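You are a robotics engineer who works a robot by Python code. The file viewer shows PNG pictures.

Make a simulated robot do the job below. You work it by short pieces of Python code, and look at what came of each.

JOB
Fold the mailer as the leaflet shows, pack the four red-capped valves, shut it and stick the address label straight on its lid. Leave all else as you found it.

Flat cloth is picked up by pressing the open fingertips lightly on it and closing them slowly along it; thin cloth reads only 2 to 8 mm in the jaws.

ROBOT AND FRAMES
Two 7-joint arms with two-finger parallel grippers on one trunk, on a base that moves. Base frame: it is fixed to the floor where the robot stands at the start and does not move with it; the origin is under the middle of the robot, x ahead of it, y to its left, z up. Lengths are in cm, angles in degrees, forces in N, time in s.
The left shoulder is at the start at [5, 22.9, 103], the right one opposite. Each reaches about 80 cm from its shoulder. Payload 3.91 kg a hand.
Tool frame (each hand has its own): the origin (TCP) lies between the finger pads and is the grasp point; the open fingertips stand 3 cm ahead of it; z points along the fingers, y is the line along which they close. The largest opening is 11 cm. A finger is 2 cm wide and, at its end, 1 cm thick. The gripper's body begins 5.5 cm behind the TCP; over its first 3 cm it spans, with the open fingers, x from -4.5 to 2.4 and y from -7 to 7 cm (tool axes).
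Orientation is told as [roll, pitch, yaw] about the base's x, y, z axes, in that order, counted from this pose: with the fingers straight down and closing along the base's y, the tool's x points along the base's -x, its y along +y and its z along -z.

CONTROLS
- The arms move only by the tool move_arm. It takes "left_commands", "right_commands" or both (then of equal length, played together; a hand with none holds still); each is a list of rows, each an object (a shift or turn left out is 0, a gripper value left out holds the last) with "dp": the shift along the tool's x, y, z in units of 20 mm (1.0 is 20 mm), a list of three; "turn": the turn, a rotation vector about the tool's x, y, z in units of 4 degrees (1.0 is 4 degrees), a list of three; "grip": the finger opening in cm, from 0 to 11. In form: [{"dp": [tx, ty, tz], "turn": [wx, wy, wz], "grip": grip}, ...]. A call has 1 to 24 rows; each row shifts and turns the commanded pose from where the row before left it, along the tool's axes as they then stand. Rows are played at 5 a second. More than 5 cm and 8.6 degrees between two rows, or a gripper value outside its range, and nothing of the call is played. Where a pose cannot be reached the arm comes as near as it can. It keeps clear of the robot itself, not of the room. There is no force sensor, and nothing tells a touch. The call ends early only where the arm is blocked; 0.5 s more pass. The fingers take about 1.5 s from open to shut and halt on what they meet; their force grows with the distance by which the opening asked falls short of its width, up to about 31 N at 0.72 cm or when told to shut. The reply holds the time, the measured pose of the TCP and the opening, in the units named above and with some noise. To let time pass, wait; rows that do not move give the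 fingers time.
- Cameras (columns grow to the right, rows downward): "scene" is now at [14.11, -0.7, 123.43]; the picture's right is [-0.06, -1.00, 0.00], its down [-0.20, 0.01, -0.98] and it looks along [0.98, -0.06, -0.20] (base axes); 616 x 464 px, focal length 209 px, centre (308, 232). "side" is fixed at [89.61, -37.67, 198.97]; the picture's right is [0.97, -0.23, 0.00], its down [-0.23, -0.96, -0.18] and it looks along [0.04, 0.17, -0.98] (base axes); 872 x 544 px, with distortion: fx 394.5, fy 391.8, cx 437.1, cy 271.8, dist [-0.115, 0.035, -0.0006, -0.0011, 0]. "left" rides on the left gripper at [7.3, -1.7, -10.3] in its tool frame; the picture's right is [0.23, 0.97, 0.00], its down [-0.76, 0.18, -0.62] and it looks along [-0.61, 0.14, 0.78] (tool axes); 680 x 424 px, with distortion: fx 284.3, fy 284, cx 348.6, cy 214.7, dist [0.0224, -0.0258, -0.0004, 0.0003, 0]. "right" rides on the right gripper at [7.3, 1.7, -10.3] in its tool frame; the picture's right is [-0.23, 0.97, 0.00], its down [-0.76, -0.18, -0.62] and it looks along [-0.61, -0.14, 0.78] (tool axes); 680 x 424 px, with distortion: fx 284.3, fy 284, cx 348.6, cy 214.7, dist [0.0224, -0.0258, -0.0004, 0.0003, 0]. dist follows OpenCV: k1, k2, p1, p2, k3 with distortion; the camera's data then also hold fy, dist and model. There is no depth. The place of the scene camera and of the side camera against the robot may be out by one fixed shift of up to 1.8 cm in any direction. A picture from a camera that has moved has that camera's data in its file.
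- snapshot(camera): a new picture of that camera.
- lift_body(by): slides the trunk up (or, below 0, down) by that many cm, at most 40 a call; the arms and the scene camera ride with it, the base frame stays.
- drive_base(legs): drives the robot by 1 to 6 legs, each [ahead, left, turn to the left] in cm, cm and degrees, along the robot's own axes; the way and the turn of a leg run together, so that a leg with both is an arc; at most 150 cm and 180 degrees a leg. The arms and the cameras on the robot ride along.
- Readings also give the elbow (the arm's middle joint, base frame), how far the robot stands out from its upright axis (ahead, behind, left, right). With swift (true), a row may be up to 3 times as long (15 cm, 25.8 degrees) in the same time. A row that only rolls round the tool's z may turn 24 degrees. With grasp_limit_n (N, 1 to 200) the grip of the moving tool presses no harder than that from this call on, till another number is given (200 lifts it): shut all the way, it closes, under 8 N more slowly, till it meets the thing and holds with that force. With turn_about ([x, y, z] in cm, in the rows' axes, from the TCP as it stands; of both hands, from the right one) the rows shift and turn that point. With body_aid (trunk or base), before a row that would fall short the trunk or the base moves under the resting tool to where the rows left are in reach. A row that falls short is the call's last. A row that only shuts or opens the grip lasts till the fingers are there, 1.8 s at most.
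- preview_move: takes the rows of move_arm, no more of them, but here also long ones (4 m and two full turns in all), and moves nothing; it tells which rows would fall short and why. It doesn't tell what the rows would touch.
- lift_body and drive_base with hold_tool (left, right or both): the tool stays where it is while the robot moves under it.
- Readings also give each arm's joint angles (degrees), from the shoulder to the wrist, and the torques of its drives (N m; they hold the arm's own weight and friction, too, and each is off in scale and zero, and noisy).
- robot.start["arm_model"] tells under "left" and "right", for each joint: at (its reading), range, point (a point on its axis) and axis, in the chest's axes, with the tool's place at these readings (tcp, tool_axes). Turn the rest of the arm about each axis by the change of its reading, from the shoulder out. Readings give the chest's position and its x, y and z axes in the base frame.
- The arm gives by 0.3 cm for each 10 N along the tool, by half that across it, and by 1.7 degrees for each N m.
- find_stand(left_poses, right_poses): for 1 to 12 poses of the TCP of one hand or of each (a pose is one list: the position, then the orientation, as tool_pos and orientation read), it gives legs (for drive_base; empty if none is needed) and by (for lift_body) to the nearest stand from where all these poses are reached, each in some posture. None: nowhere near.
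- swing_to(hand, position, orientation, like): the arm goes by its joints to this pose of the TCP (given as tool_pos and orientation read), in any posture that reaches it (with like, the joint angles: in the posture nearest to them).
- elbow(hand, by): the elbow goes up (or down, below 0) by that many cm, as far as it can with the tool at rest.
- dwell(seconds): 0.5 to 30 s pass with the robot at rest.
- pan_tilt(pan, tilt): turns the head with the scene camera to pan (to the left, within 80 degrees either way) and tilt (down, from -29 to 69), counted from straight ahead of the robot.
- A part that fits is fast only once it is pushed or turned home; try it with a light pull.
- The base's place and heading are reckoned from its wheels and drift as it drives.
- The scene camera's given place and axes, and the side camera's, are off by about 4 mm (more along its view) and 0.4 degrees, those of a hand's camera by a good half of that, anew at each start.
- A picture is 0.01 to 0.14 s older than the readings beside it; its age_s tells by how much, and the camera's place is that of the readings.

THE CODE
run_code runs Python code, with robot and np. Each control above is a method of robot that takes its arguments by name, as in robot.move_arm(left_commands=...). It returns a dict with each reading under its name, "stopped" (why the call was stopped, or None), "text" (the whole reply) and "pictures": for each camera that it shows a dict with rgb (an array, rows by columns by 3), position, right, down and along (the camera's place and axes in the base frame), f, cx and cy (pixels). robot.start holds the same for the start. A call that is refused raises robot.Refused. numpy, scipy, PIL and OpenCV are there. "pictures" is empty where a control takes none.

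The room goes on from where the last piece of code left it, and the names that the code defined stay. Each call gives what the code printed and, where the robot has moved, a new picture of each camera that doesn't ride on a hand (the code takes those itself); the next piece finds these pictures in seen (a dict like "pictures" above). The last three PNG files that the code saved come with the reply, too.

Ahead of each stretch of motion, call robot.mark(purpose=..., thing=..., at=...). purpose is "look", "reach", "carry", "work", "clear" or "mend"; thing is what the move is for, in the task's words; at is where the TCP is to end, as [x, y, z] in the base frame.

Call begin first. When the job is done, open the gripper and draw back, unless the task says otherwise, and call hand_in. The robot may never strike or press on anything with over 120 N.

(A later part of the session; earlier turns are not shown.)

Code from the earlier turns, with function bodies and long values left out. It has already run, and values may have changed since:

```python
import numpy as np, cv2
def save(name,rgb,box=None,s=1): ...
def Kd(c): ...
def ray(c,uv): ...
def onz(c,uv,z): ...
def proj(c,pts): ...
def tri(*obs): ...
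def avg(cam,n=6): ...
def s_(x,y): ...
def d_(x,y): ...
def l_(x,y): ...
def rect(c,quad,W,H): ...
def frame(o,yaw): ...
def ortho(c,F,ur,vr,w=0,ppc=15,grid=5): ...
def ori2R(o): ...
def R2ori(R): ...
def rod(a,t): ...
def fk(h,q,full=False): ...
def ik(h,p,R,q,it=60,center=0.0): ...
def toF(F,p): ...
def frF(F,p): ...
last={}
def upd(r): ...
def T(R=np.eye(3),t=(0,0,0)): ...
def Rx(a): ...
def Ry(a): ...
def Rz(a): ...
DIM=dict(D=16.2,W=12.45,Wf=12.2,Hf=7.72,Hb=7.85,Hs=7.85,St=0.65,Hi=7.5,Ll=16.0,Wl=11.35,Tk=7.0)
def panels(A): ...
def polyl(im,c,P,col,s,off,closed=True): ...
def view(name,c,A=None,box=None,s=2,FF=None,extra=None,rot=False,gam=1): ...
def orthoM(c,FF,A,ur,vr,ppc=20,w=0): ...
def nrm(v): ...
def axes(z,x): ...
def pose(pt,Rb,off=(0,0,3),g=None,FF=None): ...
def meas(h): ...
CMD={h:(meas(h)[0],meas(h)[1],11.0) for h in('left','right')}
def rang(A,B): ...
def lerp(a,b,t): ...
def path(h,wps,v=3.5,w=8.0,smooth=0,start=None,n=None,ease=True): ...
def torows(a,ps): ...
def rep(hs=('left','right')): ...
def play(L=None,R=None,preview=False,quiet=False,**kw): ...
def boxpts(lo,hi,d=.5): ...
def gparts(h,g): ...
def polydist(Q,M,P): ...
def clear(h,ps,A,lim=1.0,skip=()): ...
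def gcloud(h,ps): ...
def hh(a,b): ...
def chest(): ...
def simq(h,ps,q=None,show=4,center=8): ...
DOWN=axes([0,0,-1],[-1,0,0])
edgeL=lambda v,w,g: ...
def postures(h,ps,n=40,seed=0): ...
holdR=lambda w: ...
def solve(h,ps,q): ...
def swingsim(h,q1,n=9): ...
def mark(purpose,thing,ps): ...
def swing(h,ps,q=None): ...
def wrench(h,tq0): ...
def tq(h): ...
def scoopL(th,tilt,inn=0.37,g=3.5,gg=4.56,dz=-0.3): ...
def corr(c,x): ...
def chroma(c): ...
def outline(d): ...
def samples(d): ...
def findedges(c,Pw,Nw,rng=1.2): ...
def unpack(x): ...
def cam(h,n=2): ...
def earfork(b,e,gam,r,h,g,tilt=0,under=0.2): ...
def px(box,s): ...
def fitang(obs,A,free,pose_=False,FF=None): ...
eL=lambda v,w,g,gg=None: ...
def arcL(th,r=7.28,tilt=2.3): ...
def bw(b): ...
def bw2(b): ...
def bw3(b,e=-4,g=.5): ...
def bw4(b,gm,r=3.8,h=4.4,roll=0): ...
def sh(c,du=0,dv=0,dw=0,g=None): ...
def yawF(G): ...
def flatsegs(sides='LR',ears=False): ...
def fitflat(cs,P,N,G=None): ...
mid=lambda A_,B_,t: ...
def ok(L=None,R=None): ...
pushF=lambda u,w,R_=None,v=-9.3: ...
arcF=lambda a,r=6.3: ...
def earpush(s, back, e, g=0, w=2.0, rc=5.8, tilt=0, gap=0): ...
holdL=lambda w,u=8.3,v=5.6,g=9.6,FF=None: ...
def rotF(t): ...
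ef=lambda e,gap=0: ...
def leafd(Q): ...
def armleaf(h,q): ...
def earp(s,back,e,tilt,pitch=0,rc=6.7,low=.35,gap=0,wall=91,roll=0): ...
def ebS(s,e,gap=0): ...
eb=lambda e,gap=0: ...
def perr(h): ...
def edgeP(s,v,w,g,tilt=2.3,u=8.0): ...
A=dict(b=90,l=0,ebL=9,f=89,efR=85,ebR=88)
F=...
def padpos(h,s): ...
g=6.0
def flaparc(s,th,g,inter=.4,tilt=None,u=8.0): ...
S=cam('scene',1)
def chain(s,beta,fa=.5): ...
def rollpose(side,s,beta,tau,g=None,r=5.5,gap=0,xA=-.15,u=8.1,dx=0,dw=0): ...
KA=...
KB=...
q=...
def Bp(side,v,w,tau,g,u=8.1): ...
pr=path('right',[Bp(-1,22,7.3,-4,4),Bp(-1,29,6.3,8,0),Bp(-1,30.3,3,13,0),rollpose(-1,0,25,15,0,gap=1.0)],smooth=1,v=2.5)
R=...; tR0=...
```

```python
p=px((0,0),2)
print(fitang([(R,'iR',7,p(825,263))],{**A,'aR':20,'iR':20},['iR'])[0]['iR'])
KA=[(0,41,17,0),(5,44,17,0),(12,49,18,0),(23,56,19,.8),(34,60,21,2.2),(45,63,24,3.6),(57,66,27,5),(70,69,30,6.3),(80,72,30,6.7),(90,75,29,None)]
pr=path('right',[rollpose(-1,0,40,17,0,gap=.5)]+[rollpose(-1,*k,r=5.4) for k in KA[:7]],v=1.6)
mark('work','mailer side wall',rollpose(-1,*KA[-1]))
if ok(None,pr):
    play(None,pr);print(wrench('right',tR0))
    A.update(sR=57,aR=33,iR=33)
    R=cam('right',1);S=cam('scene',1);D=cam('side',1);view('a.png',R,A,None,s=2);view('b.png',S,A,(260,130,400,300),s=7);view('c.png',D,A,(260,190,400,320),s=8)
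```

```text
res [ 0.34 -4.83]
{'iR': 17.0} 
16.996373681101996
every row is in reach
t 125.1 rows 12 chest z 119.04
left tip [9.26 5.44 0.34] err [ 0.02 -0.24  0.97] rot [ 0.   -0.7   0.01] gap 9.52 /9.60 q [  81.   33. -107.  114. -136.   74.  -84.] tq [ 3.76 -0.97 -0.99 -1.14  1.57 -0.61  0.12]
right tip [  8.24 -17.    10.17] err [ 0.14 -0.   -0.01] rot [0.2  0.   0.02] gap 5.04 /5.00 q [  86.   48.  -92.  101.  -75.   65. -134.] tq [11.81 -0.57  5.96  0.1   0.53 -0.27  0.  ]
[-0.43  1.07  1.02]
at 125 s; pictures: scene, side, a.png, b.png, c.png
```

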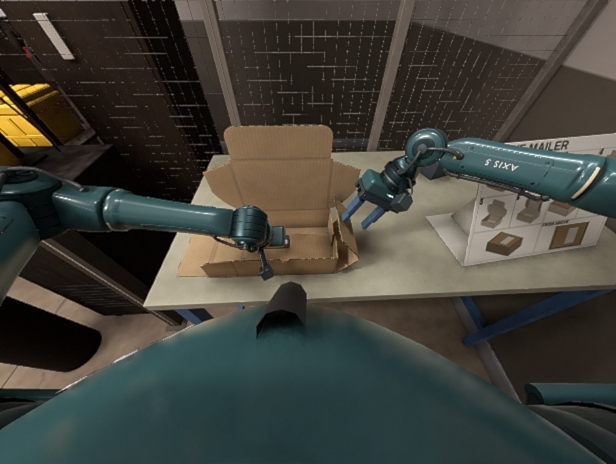

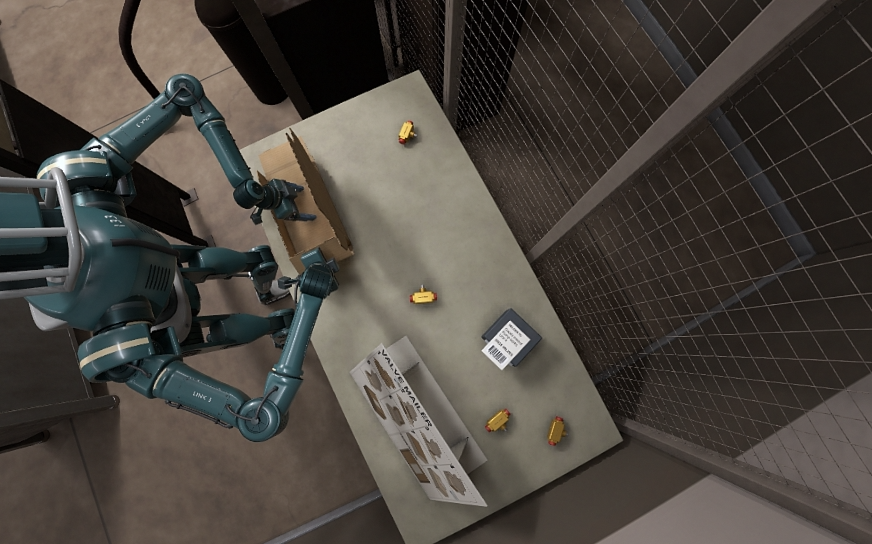

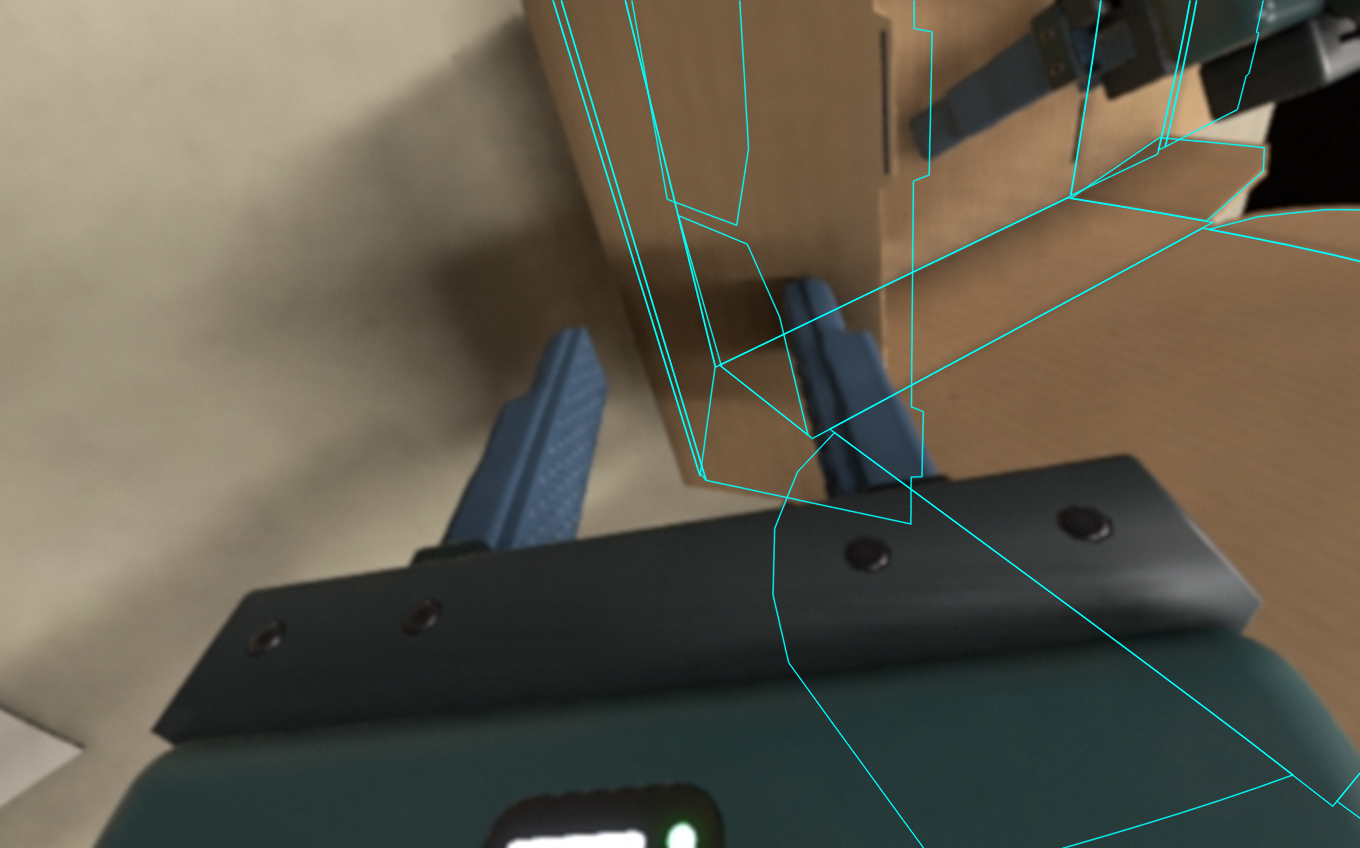

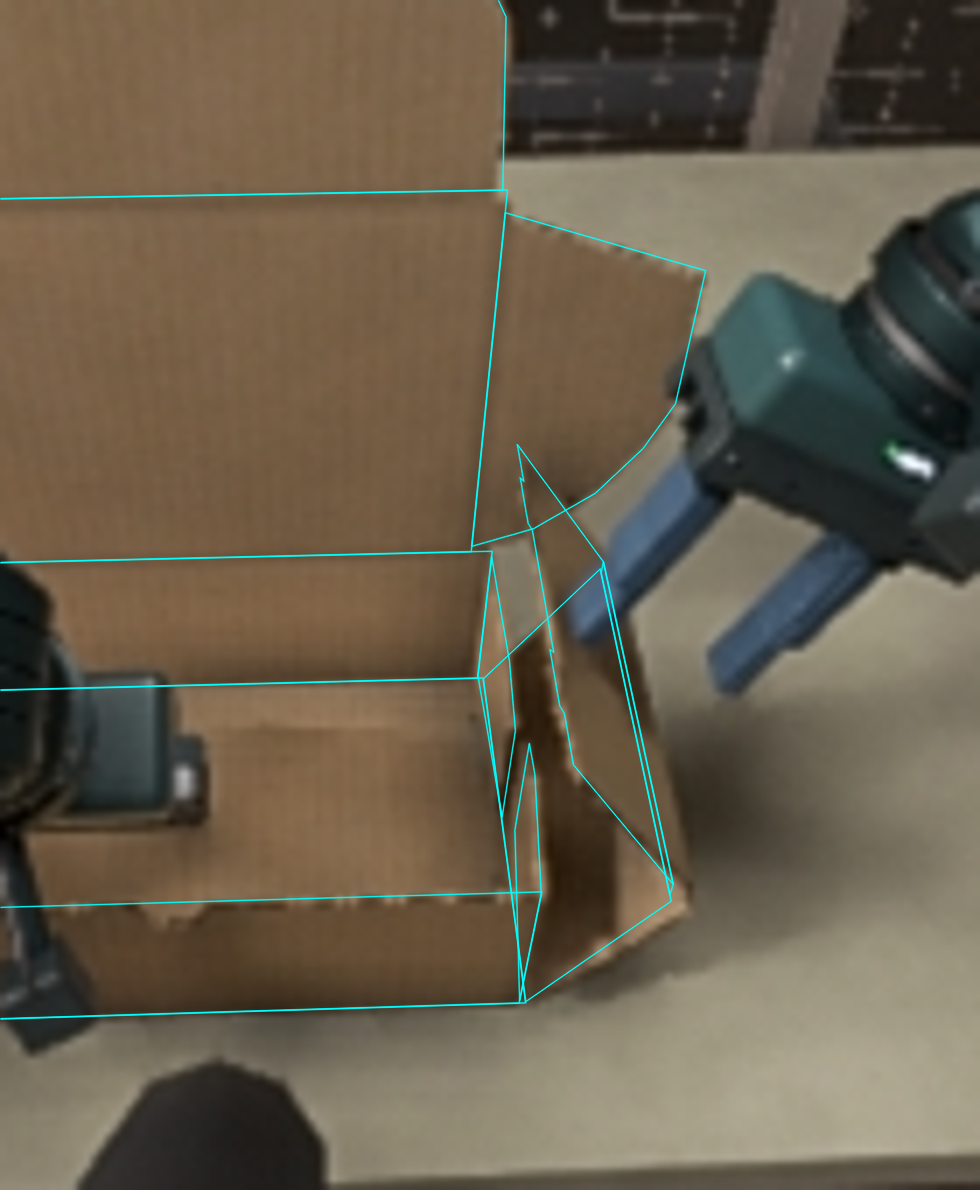

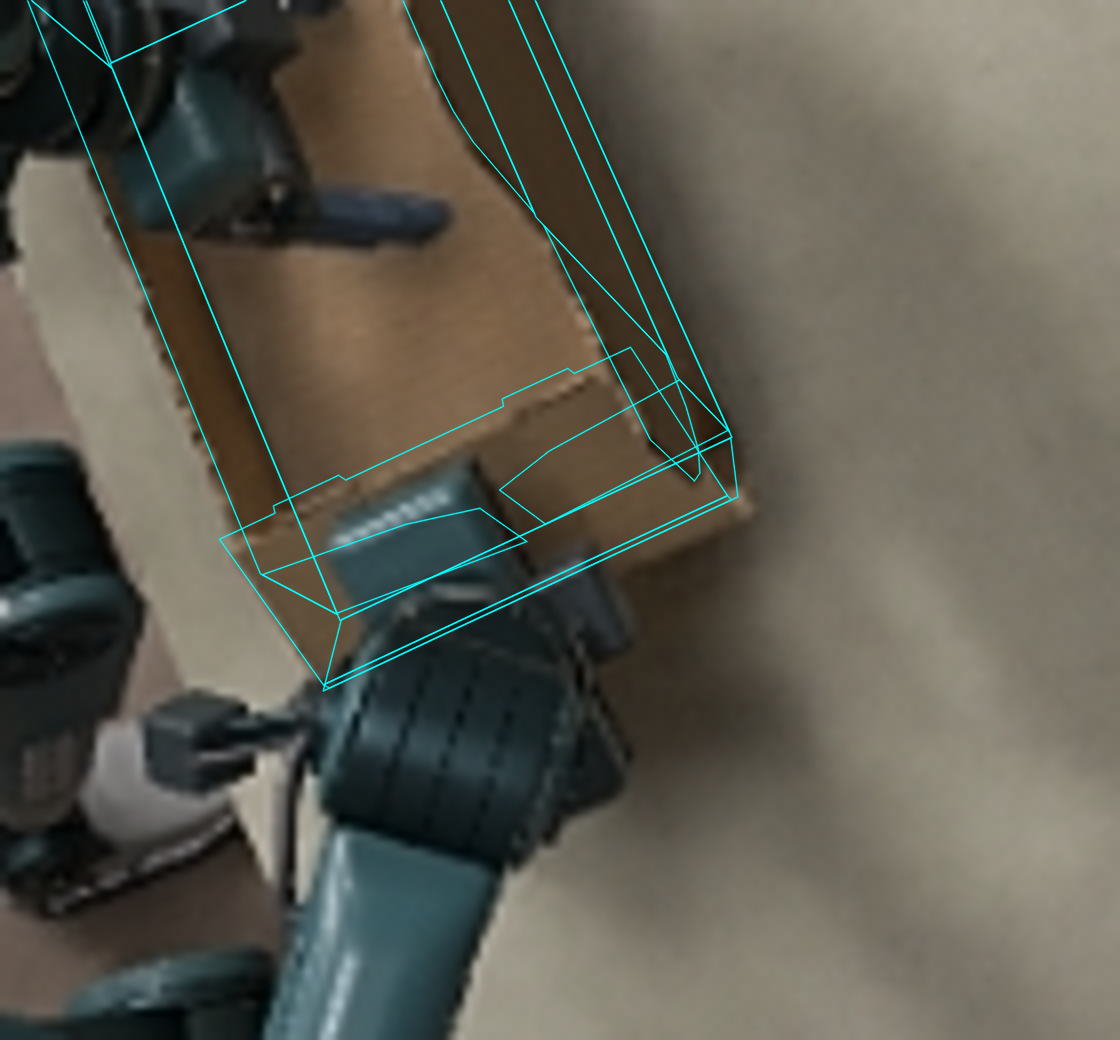

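```python
K=[((60,76,31,7.0),5.2),((70,80,35,8.4),5.0),((80,82,35,7.3),5.0),((90,85,30,None),5.2),((90,95,25,None),5.3)]
wp=[rollpose(-1,*k,r=r,xA=-.2) for k,r in K]
for (k,r),p in zip(K,wp): print(k,'A',toF(F,p[0]+p[1]@[0,-p[2]/2,3]),'g%.1f'%p[2],round(leafd(gcloud('right',p)),1))
pr=path('right',wp,v=1.2,w=4)
mark('work','mailer side wall',wp[-1])
if ok(None,pr):
    play(None,pr);print(wrench('right',tR0))
    A.update(sR=90,aR=47,iR=48)
    R=cam('right',1);S=cam('scene',2);D=cam('side',1);view('a.png',R,A,None,s=2);view('b.png',S,A,(260,130,400,300),s=7);view('c.png',D,A,(260,190,400,320),s=8)
```

```text
(60, 76, 31, 7.0) A [  8.1  -19.49   6.95] g7.0 13.6
(70, 80, 35, 8.4) A [  8.1  -17.77   5.56] g8.4 13.9
(80, 82, 35, 7.3) A [  8.1  -14.74   5.69] g7.3 16.2
(90, 85, 30, None) A [  8.1  -12.65   5.48] g6.7 19.8
(90, 95, 25, None) A [  8.1  -12.65   5.09] g6.6 21.7
every row is in reach
t 127.5 rows 11 chest z 118.91
left tip [9.26 5.44 0.34] err [ 0.02 -0.24  0.97] rot [ 0.   -0.7   0.01] gap 9.52 /9.60 q [  81.   33. -107.  115. -136.   74.  -84.] tq [ 3.57 -1.15 -1.06 -1.08  1.57 -0.44  0.14]
right tip [ 8.01 -9.59  6.71] err [-0.09  0.07  0.22] rot [ 0.1   0.1  -0.18] gap 6.58 /6.58 q [  85.   36.  -97.   99.  -82.   59. -124.] tq [12.57 -0.24  4.95  0.1   0.18 -0.25  0.09]
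[ 0.41  0.6  -0.72]
at 128 s; pictures: scene, side, a.png, b.png, c.png
```

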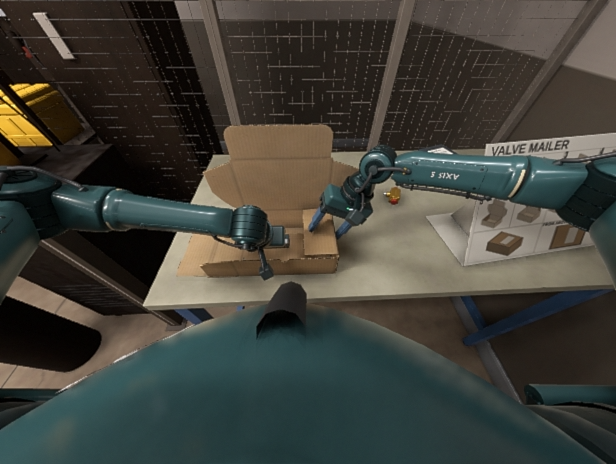

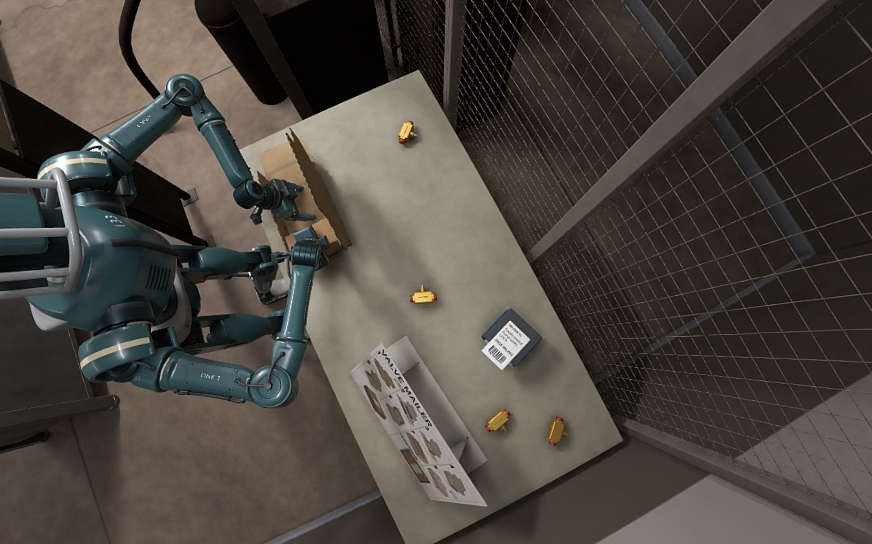

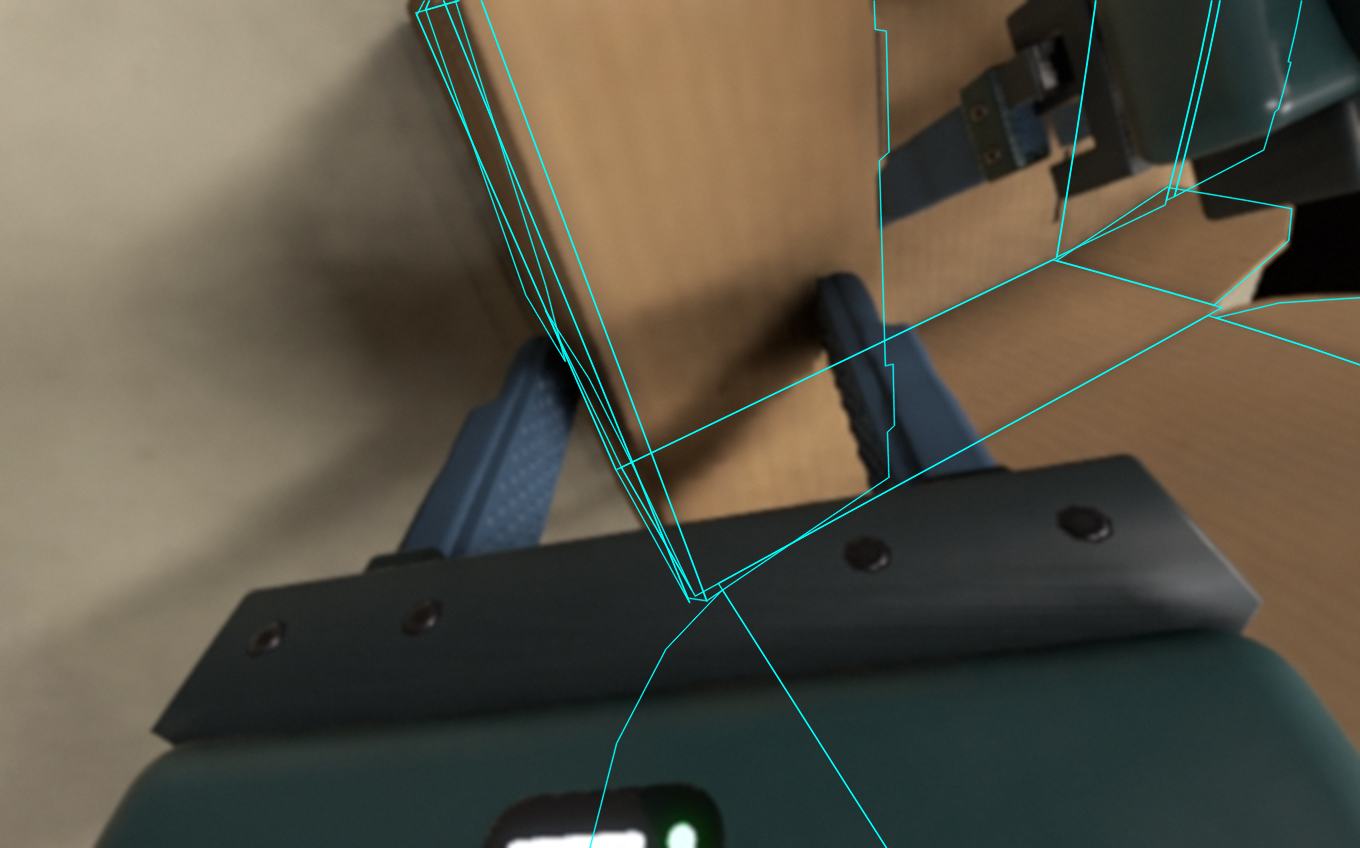

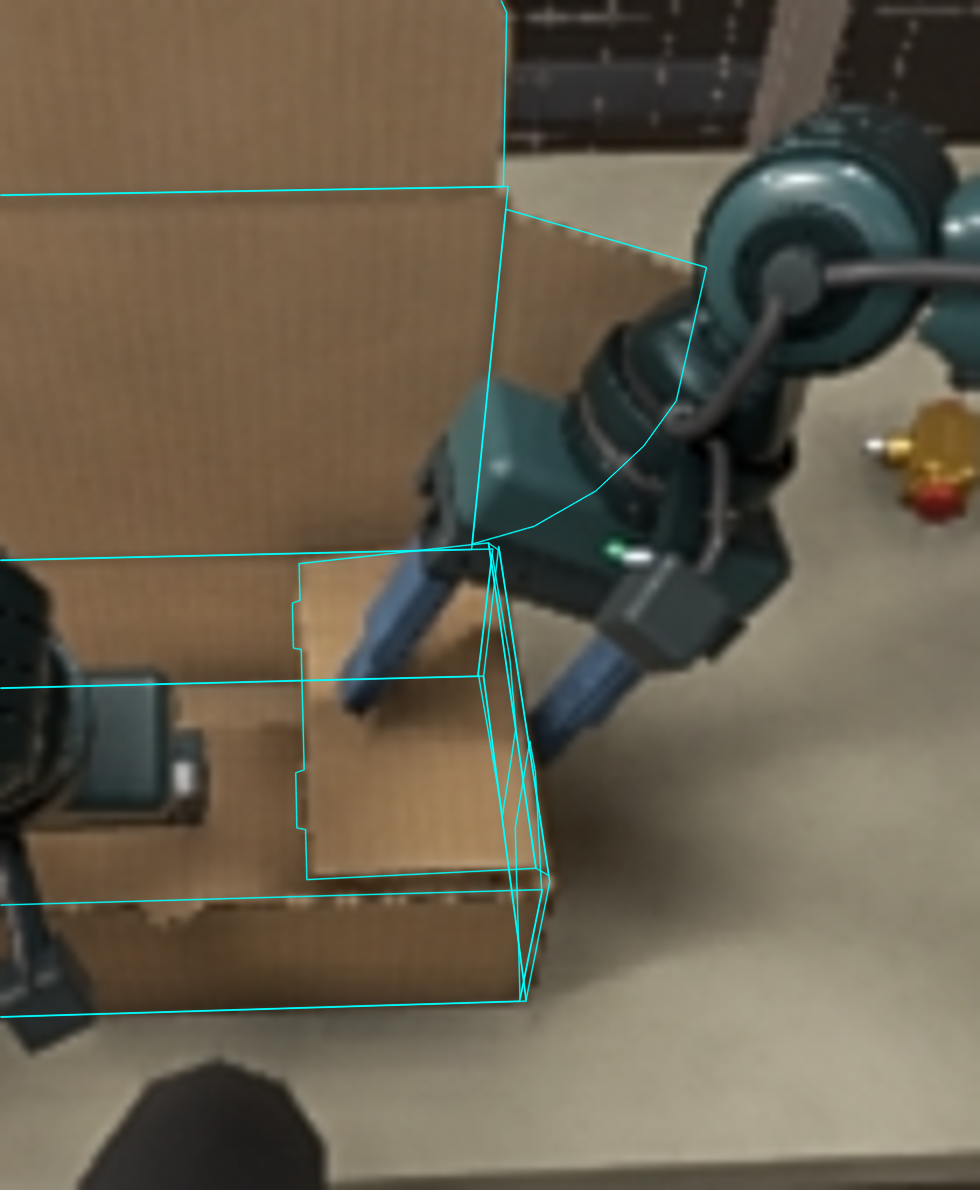

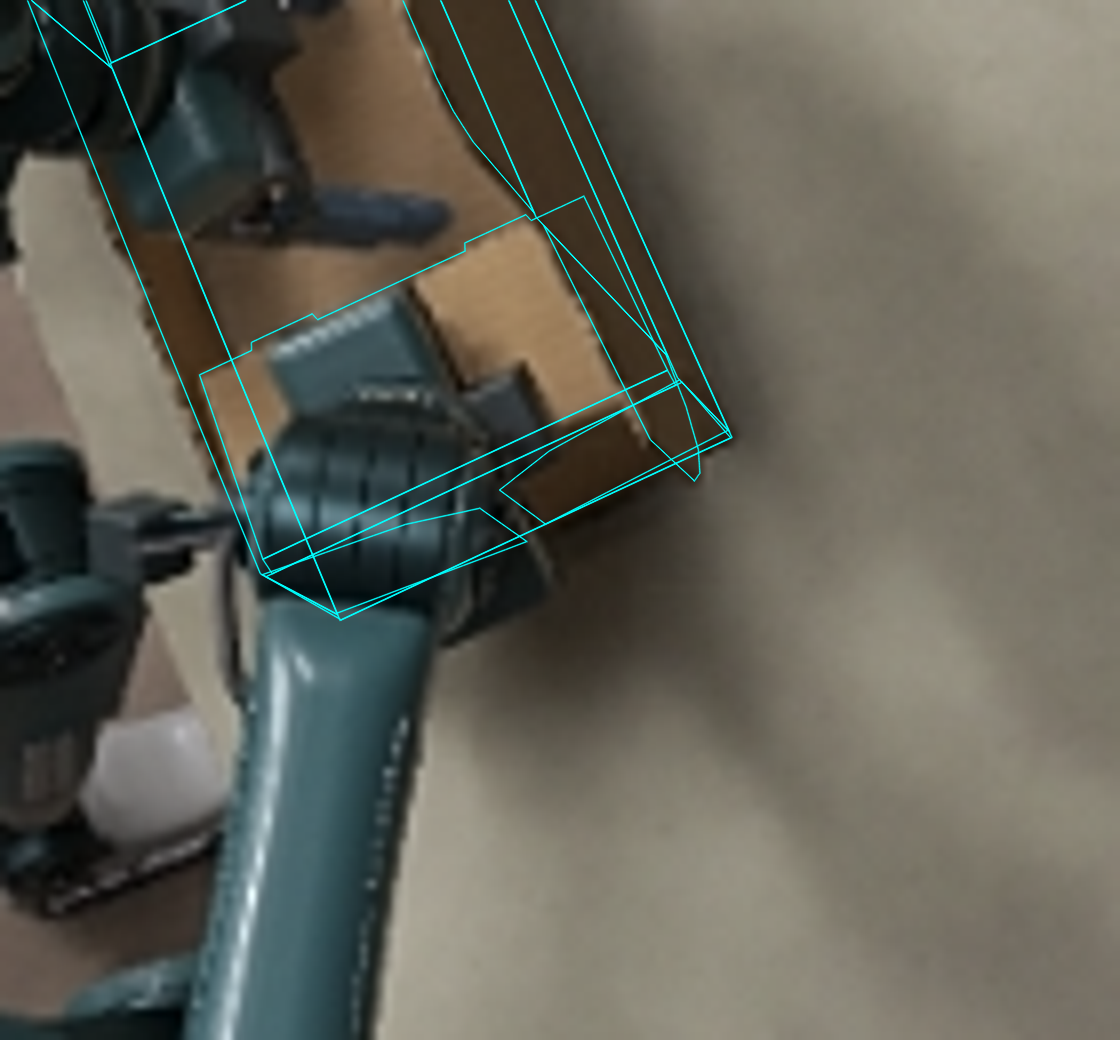

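```python
KB=[(90,b,t,None) for b,t in((104,21),(114,17),(126,13),(138,9),(150,6),(160,3),(167,1))]
wp=[rollpose(-1,*k,r=5.4,xA=-.2) for k in KB]
pr=path('right',wp,v=1.1,w=4)
mark('work','mailer side wall',wp[-1])
play(None,pr);print(wrench('right',tR0))
A.update(sR=90,aR=82,iR=85)
R=cam('right',1);S=cam('scene',2);L=cam('left',1);view('a.png',R,A,None,s=2);view('b.png',S,A,(260,130,400,300),s=7);view('c.png',R,None,(200,0,480,280),s=4.5)
```

```text
t 130.2 rows 8 chest z 118.96
left tip [9.26 5.44 0.34] err [ 0.02 -0.24  0.97] rot [ 0.   -0.7   0.01] gap 9.52 /9.60 q [  81.   33. -107.  115. -136.   74.  -84.] tq [ 3.5  -1.47 -0.97 -1.    1.67 -0.34  0.2 ]
right tip [  8.07 -11.56   2.9 ] err [-0.03  0.03  0.28] rot [-0.3   0.   -0.08] gap 2.12 /2.15 q [  91.   23. -107.   94.  -90.   72. -112.] tq [12.7   0.06  4.55 -0.77  0.06 -0.01  0.01]
[ 0.81 -1.11 -0.63]
at 130 s; pictures: scene, side, a.png, b.png, c.png
```

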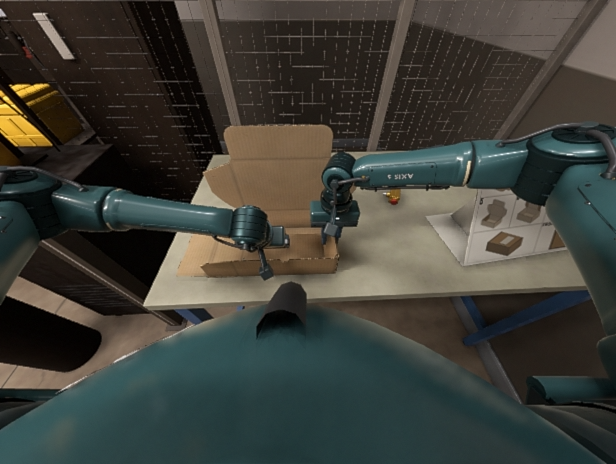

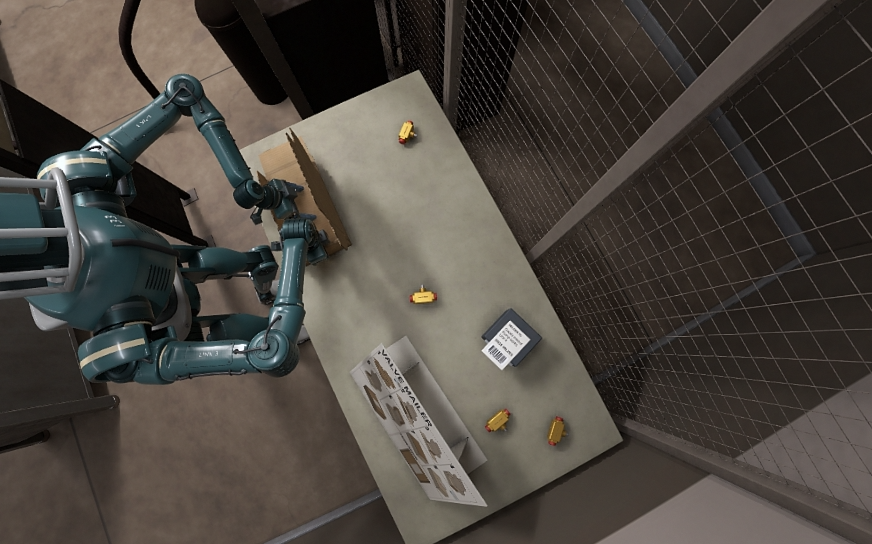

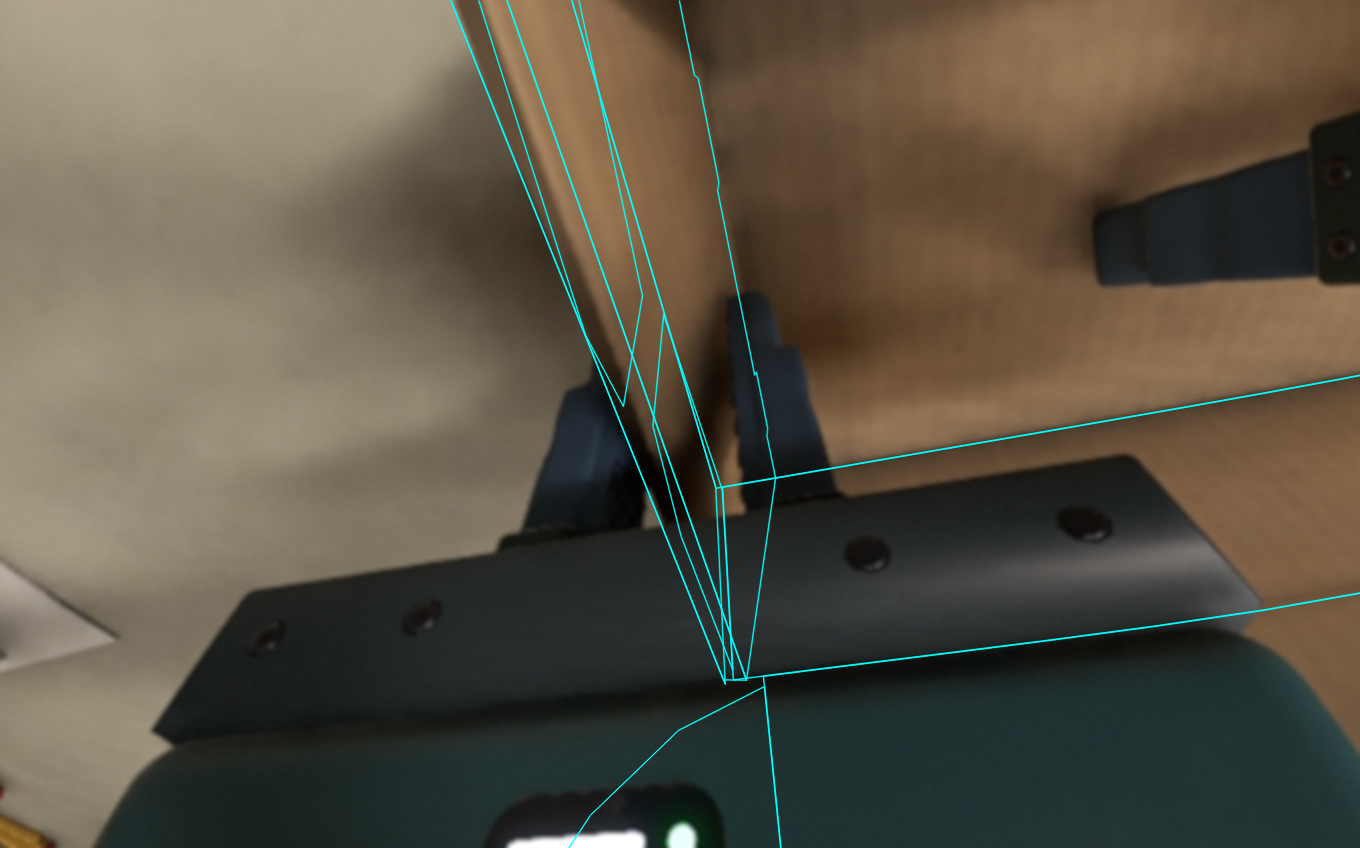

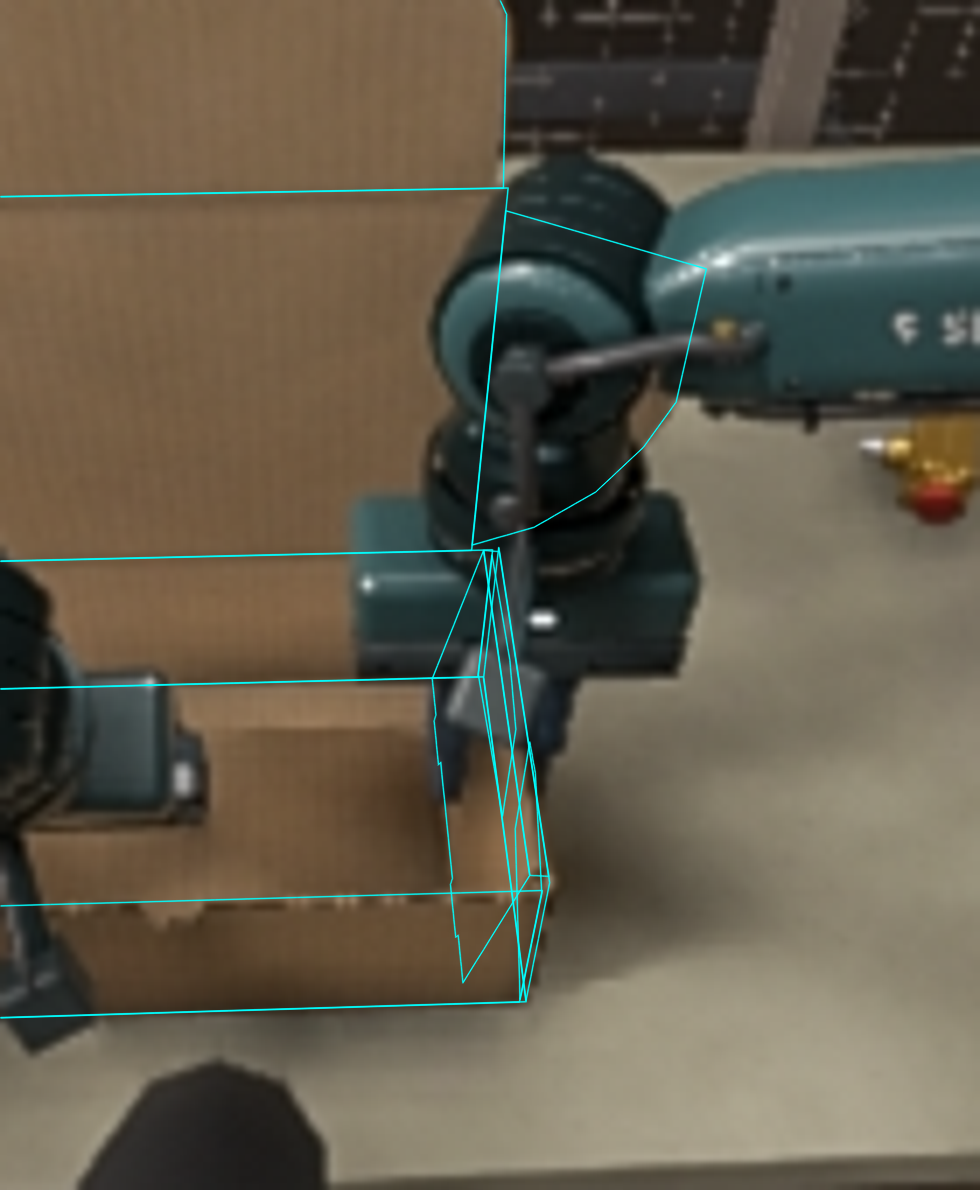

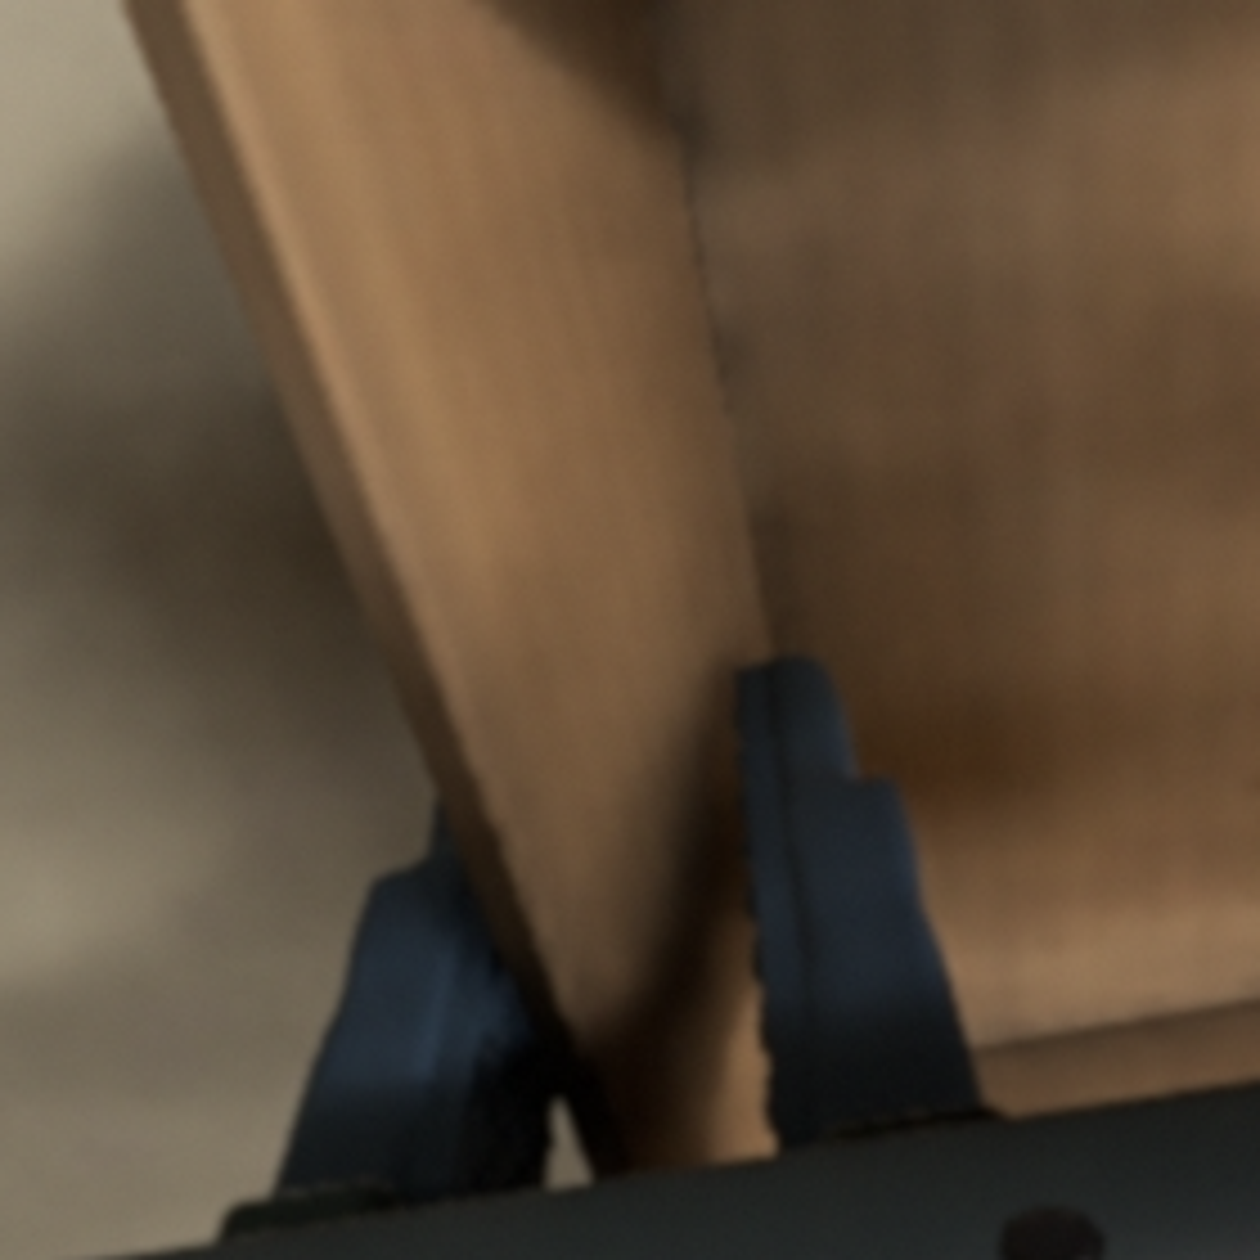

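```python
def sq(side,x,w,g,u=8.1): return pose([u,side*(DIM['W']-x),w],DOWN,(0,0,3),float(g))
pr=[sq(-1,.62,2.3,1.6),sq(-1,.4,2.0,1.1),sq(-1,.28,1.85,.5),sq(-1,.28,1.8,.5),sq(-1,.28,1.8,.5)]
mark('work','mailer side wall',pr[-1])
play(None,pr);print(wrench('right',tR0))
A.update(sR=90,aR=90,iR=90)
R=cam('right',2);S=cam('scene',2);view('a.png',R,A,None,s=2);view('c.png',R,None,(200,0,480,280),s=4.5,gam=.7)
```

```text
t 131.2 rows 5 chest z 118.98
left tip [9.27 5.44 0.34] err [ 0.02 -0.24  0.97] rot [ 0.   -0.8   0.01] gap 9.52 /9.60 q [  81.   33. -107.  114. -136.   74.  -84.] tq [ 3.08 -0.71 -0.65 -0.73  1.65 -0.63  0.13]
right tip [  8.22 -12.2    2.35] err [ 0.1  -0.03  0.55] rot [-0.   -0.2  -0.18] gap 0.86 /0.50 q [  90.   23. -108.   94.  -91.   72. -112.] tq [ 9.   -0.78  2.19 -0.74 -0.06 -0.6   0.03]
[  2.28   1.2  -10.99]
at 132 s; pictures: scene, side, a.png, c.png
```

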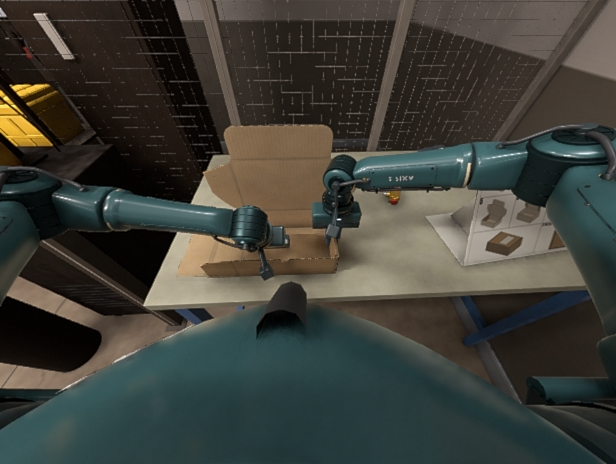

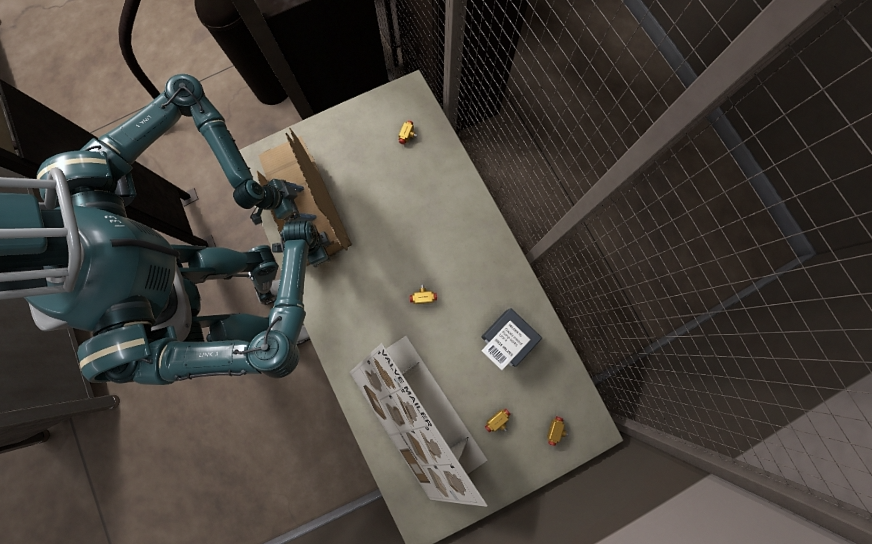

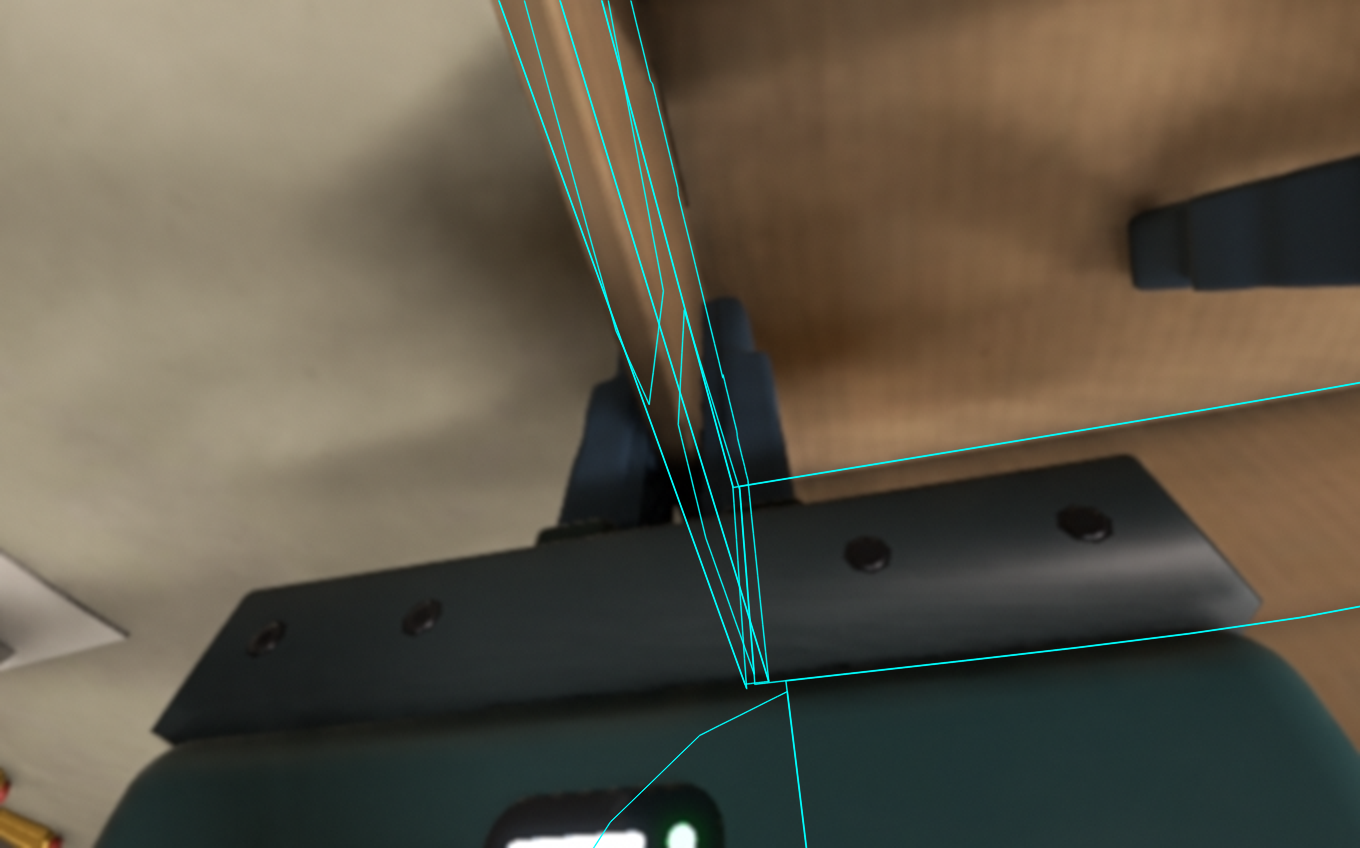

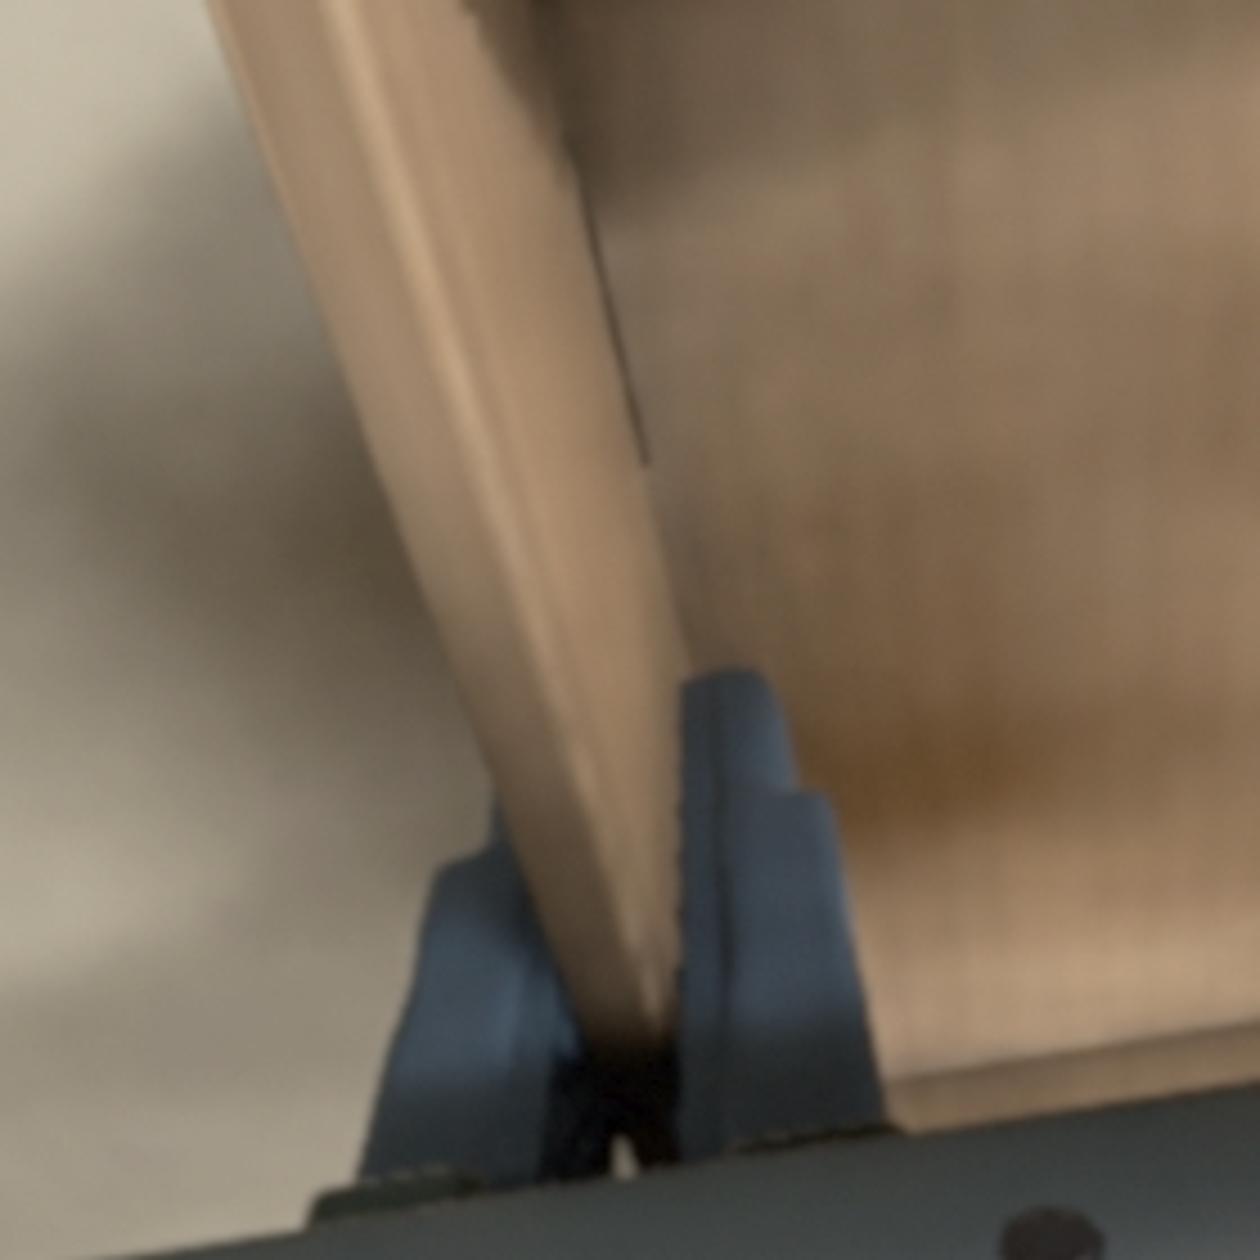

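```python
pr=[sq(-1,.28,2.2,1.3),sq(-1,.3,2.6,2.6),sq(-1,.3,3.4,4.0),sq(-1,.3,4.2,4.5)]
mark('clear','mailer side wall',pr[-1])
play(None,pr)
R=cam('right',2);S=cam('scene',2);view('a.png',R,A,None,s=2);view('c.png',R,None,(200,0,480,280),s=4.5,gam=.7)
```

```text
t 133.0 rows 4 chest z 119.11
left tip [9.26 5.44 0.34] err [ 0.02 -0.24  0.97] rot [ 0.   -0.7   0.01] gap 9.52 /9.60 q [  81.   33. -107.  115. -136.   74.  -84.] tq [ 4.07 -0.72 -1.06 -1.34  1.43 -0.57  0.16]
right tip [  8.1  -12.11   4.23] err [-0.01  0.04  0.03] rot [-0.   -0.1  -0.18] gap 4.5 /4.50 q [  92.   24. -106.   95.  -89.   74. -112.] tq [13.75  1.18  4.84 -0.87 -0.02  0.32  0.01]
at 133 s; pictures: scene, side, a.png, c.png
```

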